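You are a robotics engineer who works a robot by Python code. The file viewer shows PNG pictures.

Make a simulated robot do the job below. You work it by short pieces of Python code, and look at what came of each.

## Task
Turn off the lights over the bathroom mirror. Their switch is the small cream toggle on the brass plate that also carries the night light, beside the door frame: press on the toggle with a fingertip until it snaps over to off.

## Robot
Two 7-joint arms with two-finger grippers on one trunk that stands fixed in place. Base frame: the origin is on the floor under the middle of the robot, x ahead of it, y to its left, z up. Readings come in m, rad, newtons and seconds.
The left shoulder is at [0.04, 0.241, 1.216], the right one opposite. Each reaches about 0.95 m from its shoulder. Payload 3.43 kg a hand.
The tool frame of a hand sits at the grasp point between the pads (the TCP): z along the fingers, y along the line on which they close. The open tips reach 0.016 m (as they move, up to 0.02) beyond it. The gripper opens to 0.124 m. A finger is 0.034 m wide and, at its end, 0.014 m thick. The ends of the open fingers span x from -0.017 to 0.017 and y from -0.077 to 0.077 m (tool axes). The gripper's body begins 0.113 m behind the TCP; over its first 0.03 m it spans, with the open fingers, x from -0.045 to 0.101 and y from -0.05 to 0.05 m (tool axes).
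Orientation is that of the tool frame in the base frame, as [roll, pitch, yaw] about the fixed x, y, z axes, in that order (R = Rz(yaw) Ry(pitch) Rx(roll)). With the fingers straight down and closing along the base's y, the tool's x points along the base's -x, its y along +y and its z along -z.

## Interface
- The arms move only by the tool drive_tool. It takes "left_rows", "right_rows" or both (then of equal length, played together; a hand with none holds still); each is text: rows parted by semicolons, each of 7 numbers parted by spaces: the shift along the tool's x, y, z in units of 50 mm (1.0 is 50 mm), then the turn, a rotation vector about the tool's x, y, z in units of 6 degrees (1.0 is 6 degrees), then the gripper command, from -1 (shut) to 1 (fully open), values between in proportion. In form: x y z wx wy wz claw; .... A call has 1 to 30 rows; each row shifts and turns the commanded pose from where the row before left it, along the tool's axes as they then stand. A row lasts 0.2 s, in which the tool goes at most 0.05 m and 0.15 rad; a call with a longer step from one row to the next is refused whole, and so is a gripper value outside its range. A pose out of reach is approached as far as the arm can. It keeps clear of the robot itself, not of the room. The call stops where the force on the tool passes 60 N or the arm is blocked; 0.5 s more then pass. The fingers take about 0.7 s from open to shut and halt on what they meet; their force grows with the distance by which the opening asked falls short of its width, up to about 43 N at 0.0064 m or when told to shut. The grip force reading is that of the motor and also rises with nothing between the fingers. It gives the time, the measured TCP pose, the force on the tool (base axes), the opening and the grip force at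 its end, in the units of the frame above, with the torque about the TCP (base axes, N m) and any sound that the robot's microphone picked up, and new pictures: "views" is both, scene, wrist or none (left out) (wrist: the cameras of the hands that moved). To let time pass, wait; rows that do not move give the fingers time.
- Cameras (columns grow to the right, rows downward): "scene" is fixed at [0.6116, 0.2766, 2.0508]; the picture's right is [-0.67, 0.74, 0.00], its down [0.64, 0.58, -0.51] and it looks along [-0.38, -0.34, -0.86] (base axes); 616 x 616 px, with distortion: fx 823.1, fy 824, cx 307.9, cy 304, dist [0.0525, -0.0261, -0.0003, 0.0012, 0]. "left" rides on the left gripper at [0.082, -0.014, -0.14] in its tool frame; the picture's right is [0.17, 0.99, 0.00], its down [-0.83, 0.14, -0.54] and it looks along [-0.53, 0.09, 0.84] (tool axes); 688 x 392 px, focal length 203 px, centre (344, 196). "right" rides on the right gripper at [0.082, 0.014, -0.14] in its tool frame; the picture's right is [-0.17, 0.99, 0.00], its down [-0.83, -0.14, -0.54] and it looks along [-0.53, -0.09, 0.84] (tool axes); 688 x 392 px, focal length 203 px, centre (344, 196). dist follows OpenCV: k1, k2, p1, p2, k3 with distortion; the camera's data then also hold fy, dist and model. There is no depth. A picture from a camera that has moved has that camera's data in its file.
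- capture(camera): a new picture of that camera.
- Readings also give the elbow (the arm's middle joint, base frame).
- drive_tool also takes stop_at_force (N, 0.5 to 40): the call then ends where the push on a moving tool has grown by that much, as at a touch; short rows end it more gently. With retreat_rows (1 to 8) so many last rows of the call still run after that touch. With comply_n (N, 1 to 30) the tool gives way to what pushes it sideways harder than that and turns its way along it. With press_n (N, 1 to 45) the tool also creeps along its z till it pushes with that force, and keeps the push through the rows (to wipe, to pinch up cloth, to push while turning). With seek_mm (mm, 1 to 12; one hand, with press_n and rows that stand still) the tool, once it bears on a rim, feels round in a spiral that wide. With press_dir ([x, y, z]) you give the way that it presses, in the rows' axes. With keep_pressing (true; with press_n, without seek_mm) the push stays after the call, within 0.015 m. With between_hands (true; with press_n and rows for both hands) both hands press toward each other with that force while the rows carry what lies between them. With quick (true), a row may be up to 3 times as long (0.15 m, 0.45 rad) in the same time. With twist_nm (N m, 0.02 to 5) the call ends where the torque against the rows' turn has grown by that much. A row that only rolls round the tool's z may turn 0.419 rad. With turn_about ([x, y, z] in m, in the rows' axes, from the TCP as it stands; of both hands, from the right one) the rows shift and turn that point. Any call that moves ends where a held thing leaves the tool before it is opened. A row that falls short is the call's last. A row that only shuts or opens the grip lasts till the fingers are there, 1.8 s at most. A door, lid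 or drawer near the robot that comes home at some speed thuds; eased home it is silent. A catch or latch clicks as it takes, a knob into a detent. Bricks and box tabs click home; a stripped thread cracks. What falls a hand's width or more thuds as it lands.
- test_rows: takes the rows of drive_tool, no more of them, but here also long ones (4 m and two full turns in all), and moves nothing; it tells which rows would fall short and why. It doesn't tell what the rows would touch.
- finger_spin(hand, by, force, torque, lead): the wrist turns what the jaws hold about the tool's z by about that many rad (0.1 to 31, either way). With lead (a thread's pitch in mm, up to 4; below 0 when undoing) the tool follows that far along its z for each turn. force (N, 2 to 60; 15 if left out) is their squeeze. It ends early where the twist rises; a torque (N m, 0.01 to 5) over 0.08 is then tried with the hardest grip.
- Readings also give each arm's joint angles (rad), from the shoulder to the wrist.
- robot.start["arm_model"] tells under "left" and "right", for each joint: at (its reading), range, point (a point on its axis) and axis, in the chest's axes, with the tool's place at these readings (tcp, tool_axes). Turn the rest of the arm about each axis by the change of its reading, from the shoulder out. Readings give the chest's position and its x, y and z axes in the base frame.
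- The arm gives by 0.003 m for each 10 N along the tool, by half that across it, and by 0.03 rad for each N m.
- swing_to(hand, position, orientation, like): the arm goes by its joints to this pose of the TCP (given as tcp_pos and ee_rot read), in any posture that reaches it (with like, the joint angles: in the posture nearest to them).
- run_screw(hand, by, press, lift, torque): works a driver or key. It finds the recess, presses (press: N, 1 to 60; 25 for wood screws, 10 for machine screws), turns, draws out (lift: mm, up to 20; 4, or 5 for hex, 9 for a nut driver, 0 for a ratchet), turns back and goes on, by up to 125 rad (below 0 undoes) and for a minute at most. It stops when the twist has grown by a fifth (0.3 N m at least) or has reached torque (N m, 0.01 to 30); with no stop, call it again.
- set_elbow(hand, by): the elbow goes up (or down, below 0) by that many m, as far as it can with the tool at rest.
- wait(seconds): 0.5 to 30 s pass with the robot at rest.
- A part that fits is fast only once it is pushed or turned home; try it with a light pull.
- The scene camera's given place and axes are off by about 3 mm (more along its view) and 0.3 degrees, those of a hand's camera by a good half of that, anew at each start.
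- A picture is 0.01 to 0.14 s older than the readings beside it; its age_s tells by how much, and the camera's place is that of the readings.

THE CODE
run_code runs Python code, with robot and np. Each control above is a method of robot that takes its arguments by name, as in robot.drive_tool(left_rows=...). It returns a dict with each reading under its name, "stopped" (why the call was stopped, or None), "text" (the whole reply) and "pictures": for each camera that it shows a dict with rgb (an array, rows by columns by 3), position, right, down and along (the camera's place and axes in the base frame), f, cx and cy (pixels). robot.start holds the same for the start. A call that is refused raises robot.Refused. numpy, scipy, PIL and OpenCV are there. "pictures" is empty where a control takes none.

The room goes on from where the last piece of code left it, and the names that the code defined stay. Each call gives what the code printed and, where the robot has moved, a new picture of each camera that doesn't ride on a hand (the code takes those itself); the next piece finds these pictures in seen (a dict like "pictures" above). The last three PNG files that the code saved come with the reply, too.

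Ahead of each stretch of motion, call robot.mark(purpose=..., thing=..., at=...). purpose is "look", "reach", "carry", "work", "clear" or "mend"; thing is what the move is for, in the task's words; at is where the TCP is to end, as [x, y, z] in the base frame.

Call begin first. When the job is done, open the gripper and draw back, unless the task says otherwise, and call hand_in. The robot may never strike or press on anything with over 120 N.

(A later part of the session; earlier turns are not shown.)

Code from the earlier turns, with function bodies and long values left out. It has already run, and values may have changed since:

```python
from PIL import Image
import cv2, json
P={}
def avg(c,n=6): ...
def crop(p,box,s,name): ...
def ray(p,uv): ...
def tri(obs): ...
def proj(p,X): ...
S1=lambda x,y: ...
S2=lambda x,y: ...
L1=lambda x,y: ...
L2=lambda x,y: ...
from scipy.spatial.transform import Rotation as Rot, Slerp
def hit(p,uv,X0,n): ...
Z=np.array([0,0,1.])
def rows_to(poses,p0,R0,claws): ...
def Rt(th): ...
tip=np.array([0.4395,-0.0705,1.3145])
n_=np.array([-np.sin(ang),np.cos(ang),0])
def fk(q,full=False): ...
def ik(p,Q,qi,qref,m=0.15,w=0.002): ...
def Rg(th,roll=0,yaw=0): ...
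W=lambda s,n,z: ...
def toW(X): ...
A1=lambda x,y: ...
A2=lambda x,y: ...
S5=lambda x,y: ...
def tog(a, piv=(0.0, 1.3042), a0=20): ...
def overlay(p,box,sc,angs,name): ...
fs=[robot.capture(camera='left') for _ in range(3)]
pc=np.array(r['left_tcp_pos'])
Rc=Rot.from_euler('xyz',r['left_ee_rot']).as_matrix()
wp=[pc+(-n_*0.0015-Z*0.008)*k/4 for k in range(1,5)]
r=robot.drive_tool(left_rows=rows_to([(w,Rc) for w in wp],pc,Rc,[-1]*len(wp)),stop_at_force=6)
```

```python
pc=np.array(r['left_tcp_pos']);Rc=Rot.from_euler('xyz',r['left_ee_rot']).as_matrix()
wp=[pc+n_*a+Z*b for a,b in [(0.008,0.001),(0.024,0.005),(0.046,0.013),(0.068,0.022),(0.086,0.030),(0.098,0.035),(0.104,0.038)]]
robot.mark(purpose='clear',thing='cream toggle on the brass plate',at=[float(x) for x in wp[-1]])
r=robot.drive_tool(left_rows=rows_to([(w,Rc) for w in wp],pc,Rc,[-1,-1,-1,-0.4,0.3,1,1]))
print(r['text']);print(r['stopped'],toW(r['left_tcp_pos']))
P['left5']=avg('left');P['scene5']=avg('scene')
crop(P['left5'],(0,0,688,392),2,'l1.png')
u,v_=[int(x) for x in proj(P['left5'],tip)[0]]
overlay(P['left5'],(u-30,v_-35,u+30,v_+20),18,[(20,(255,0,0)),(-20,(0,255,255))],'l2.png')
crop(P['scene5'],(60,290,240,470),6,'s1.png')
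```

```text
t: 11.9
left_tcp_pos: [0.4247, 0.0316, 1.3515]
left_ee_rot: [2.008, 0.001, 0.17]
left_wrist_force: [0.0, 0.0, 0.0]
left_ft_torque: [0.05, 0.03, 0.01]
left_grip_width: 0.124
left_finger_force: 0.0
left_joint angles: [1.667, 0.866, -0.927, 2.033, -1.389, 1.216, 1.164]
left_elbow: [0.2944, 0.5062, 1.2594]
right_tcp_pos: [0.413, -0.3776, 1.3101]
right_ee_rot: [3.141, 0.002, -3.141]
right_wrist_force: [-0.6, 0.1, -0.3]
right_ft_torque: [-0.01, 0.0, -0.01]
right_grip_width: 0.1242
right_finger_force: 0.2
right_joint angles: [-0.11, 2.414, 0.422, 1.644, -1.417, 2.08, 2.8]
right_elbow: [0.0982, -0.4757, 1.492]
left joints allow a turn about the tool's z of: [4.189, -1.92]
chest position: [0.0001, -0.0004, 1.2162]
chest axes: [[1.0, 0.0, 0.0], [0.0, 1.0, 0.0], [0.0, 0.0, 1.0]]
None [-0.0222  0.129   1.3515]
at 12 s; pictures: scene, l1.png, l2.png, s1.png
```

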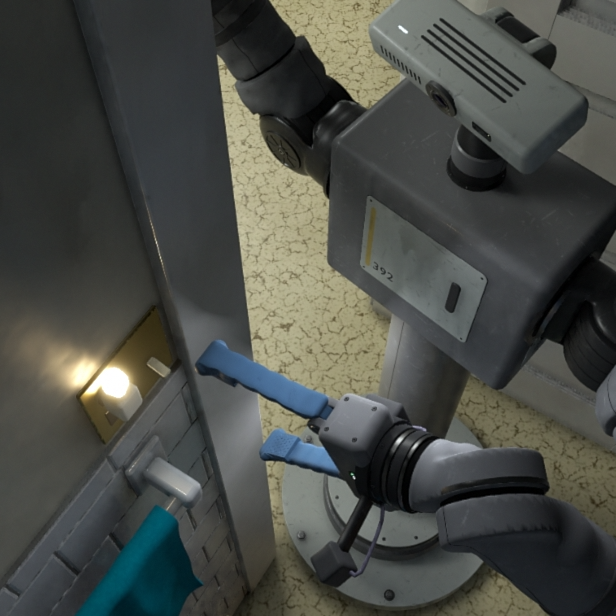

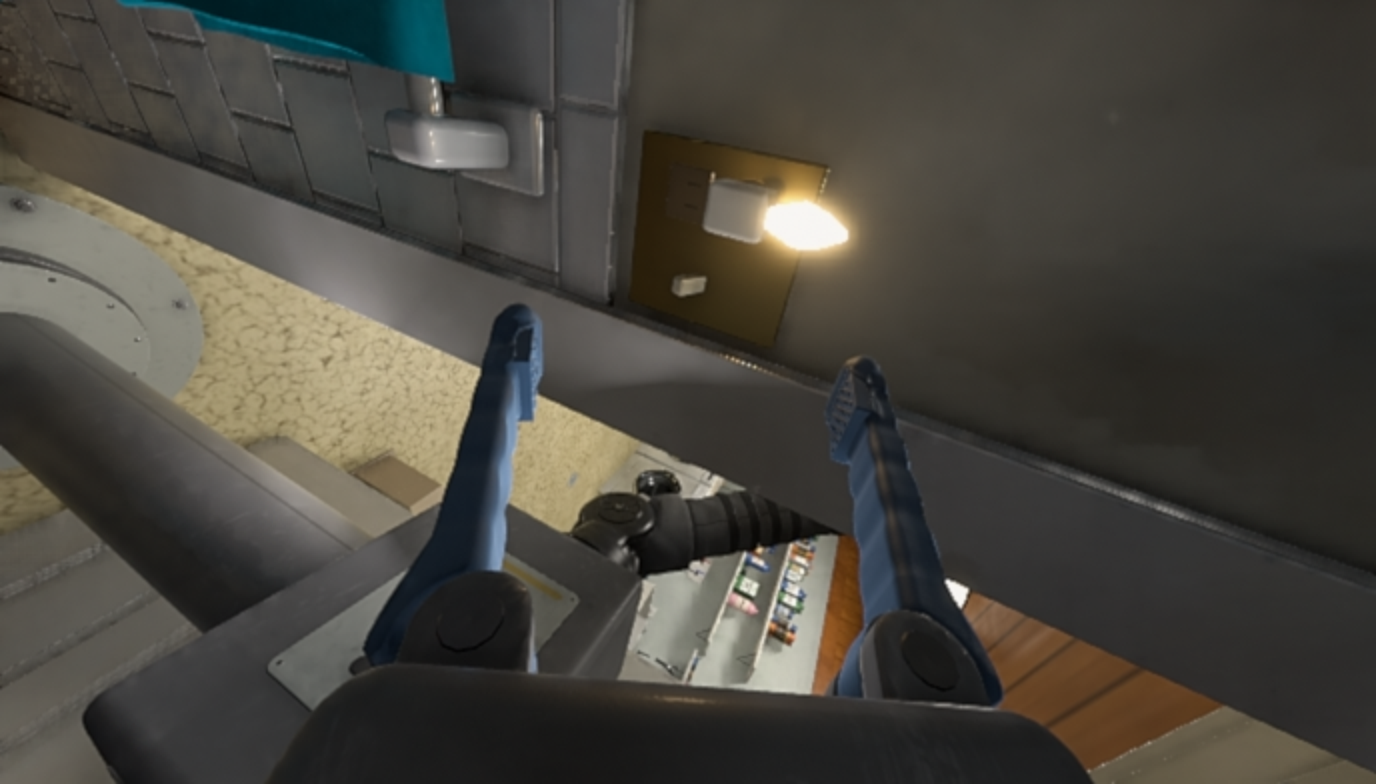

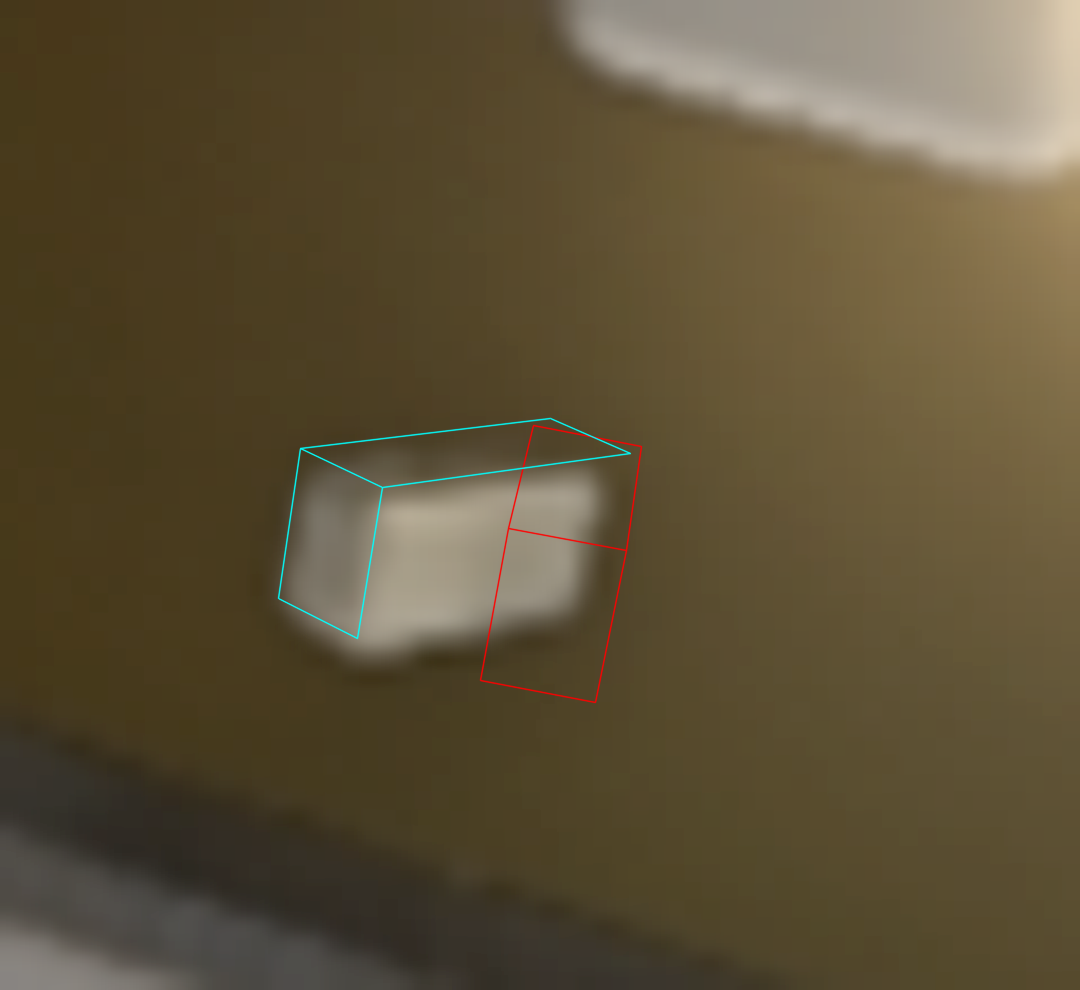

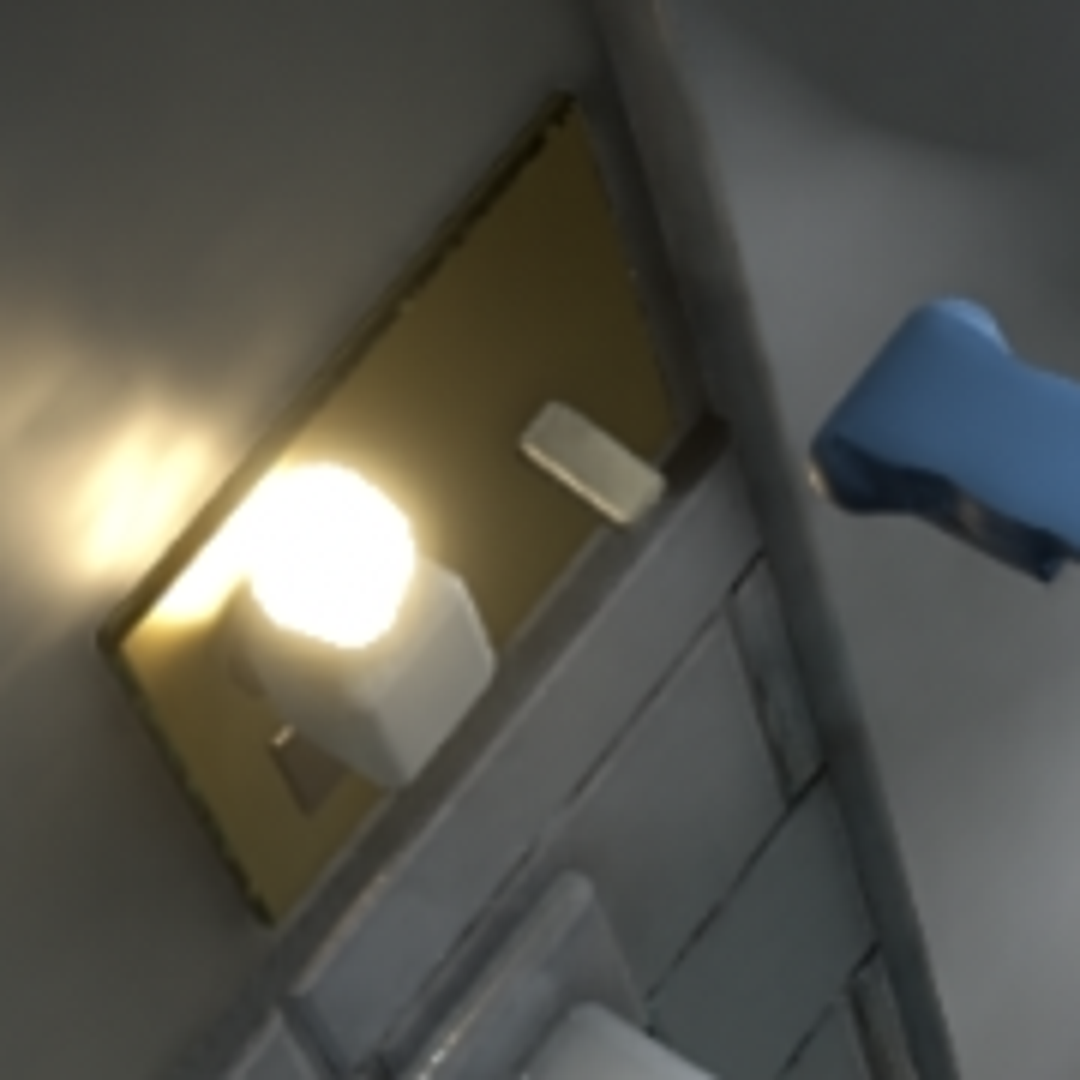

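Request:
hand_in()

```text
Handed in.
```

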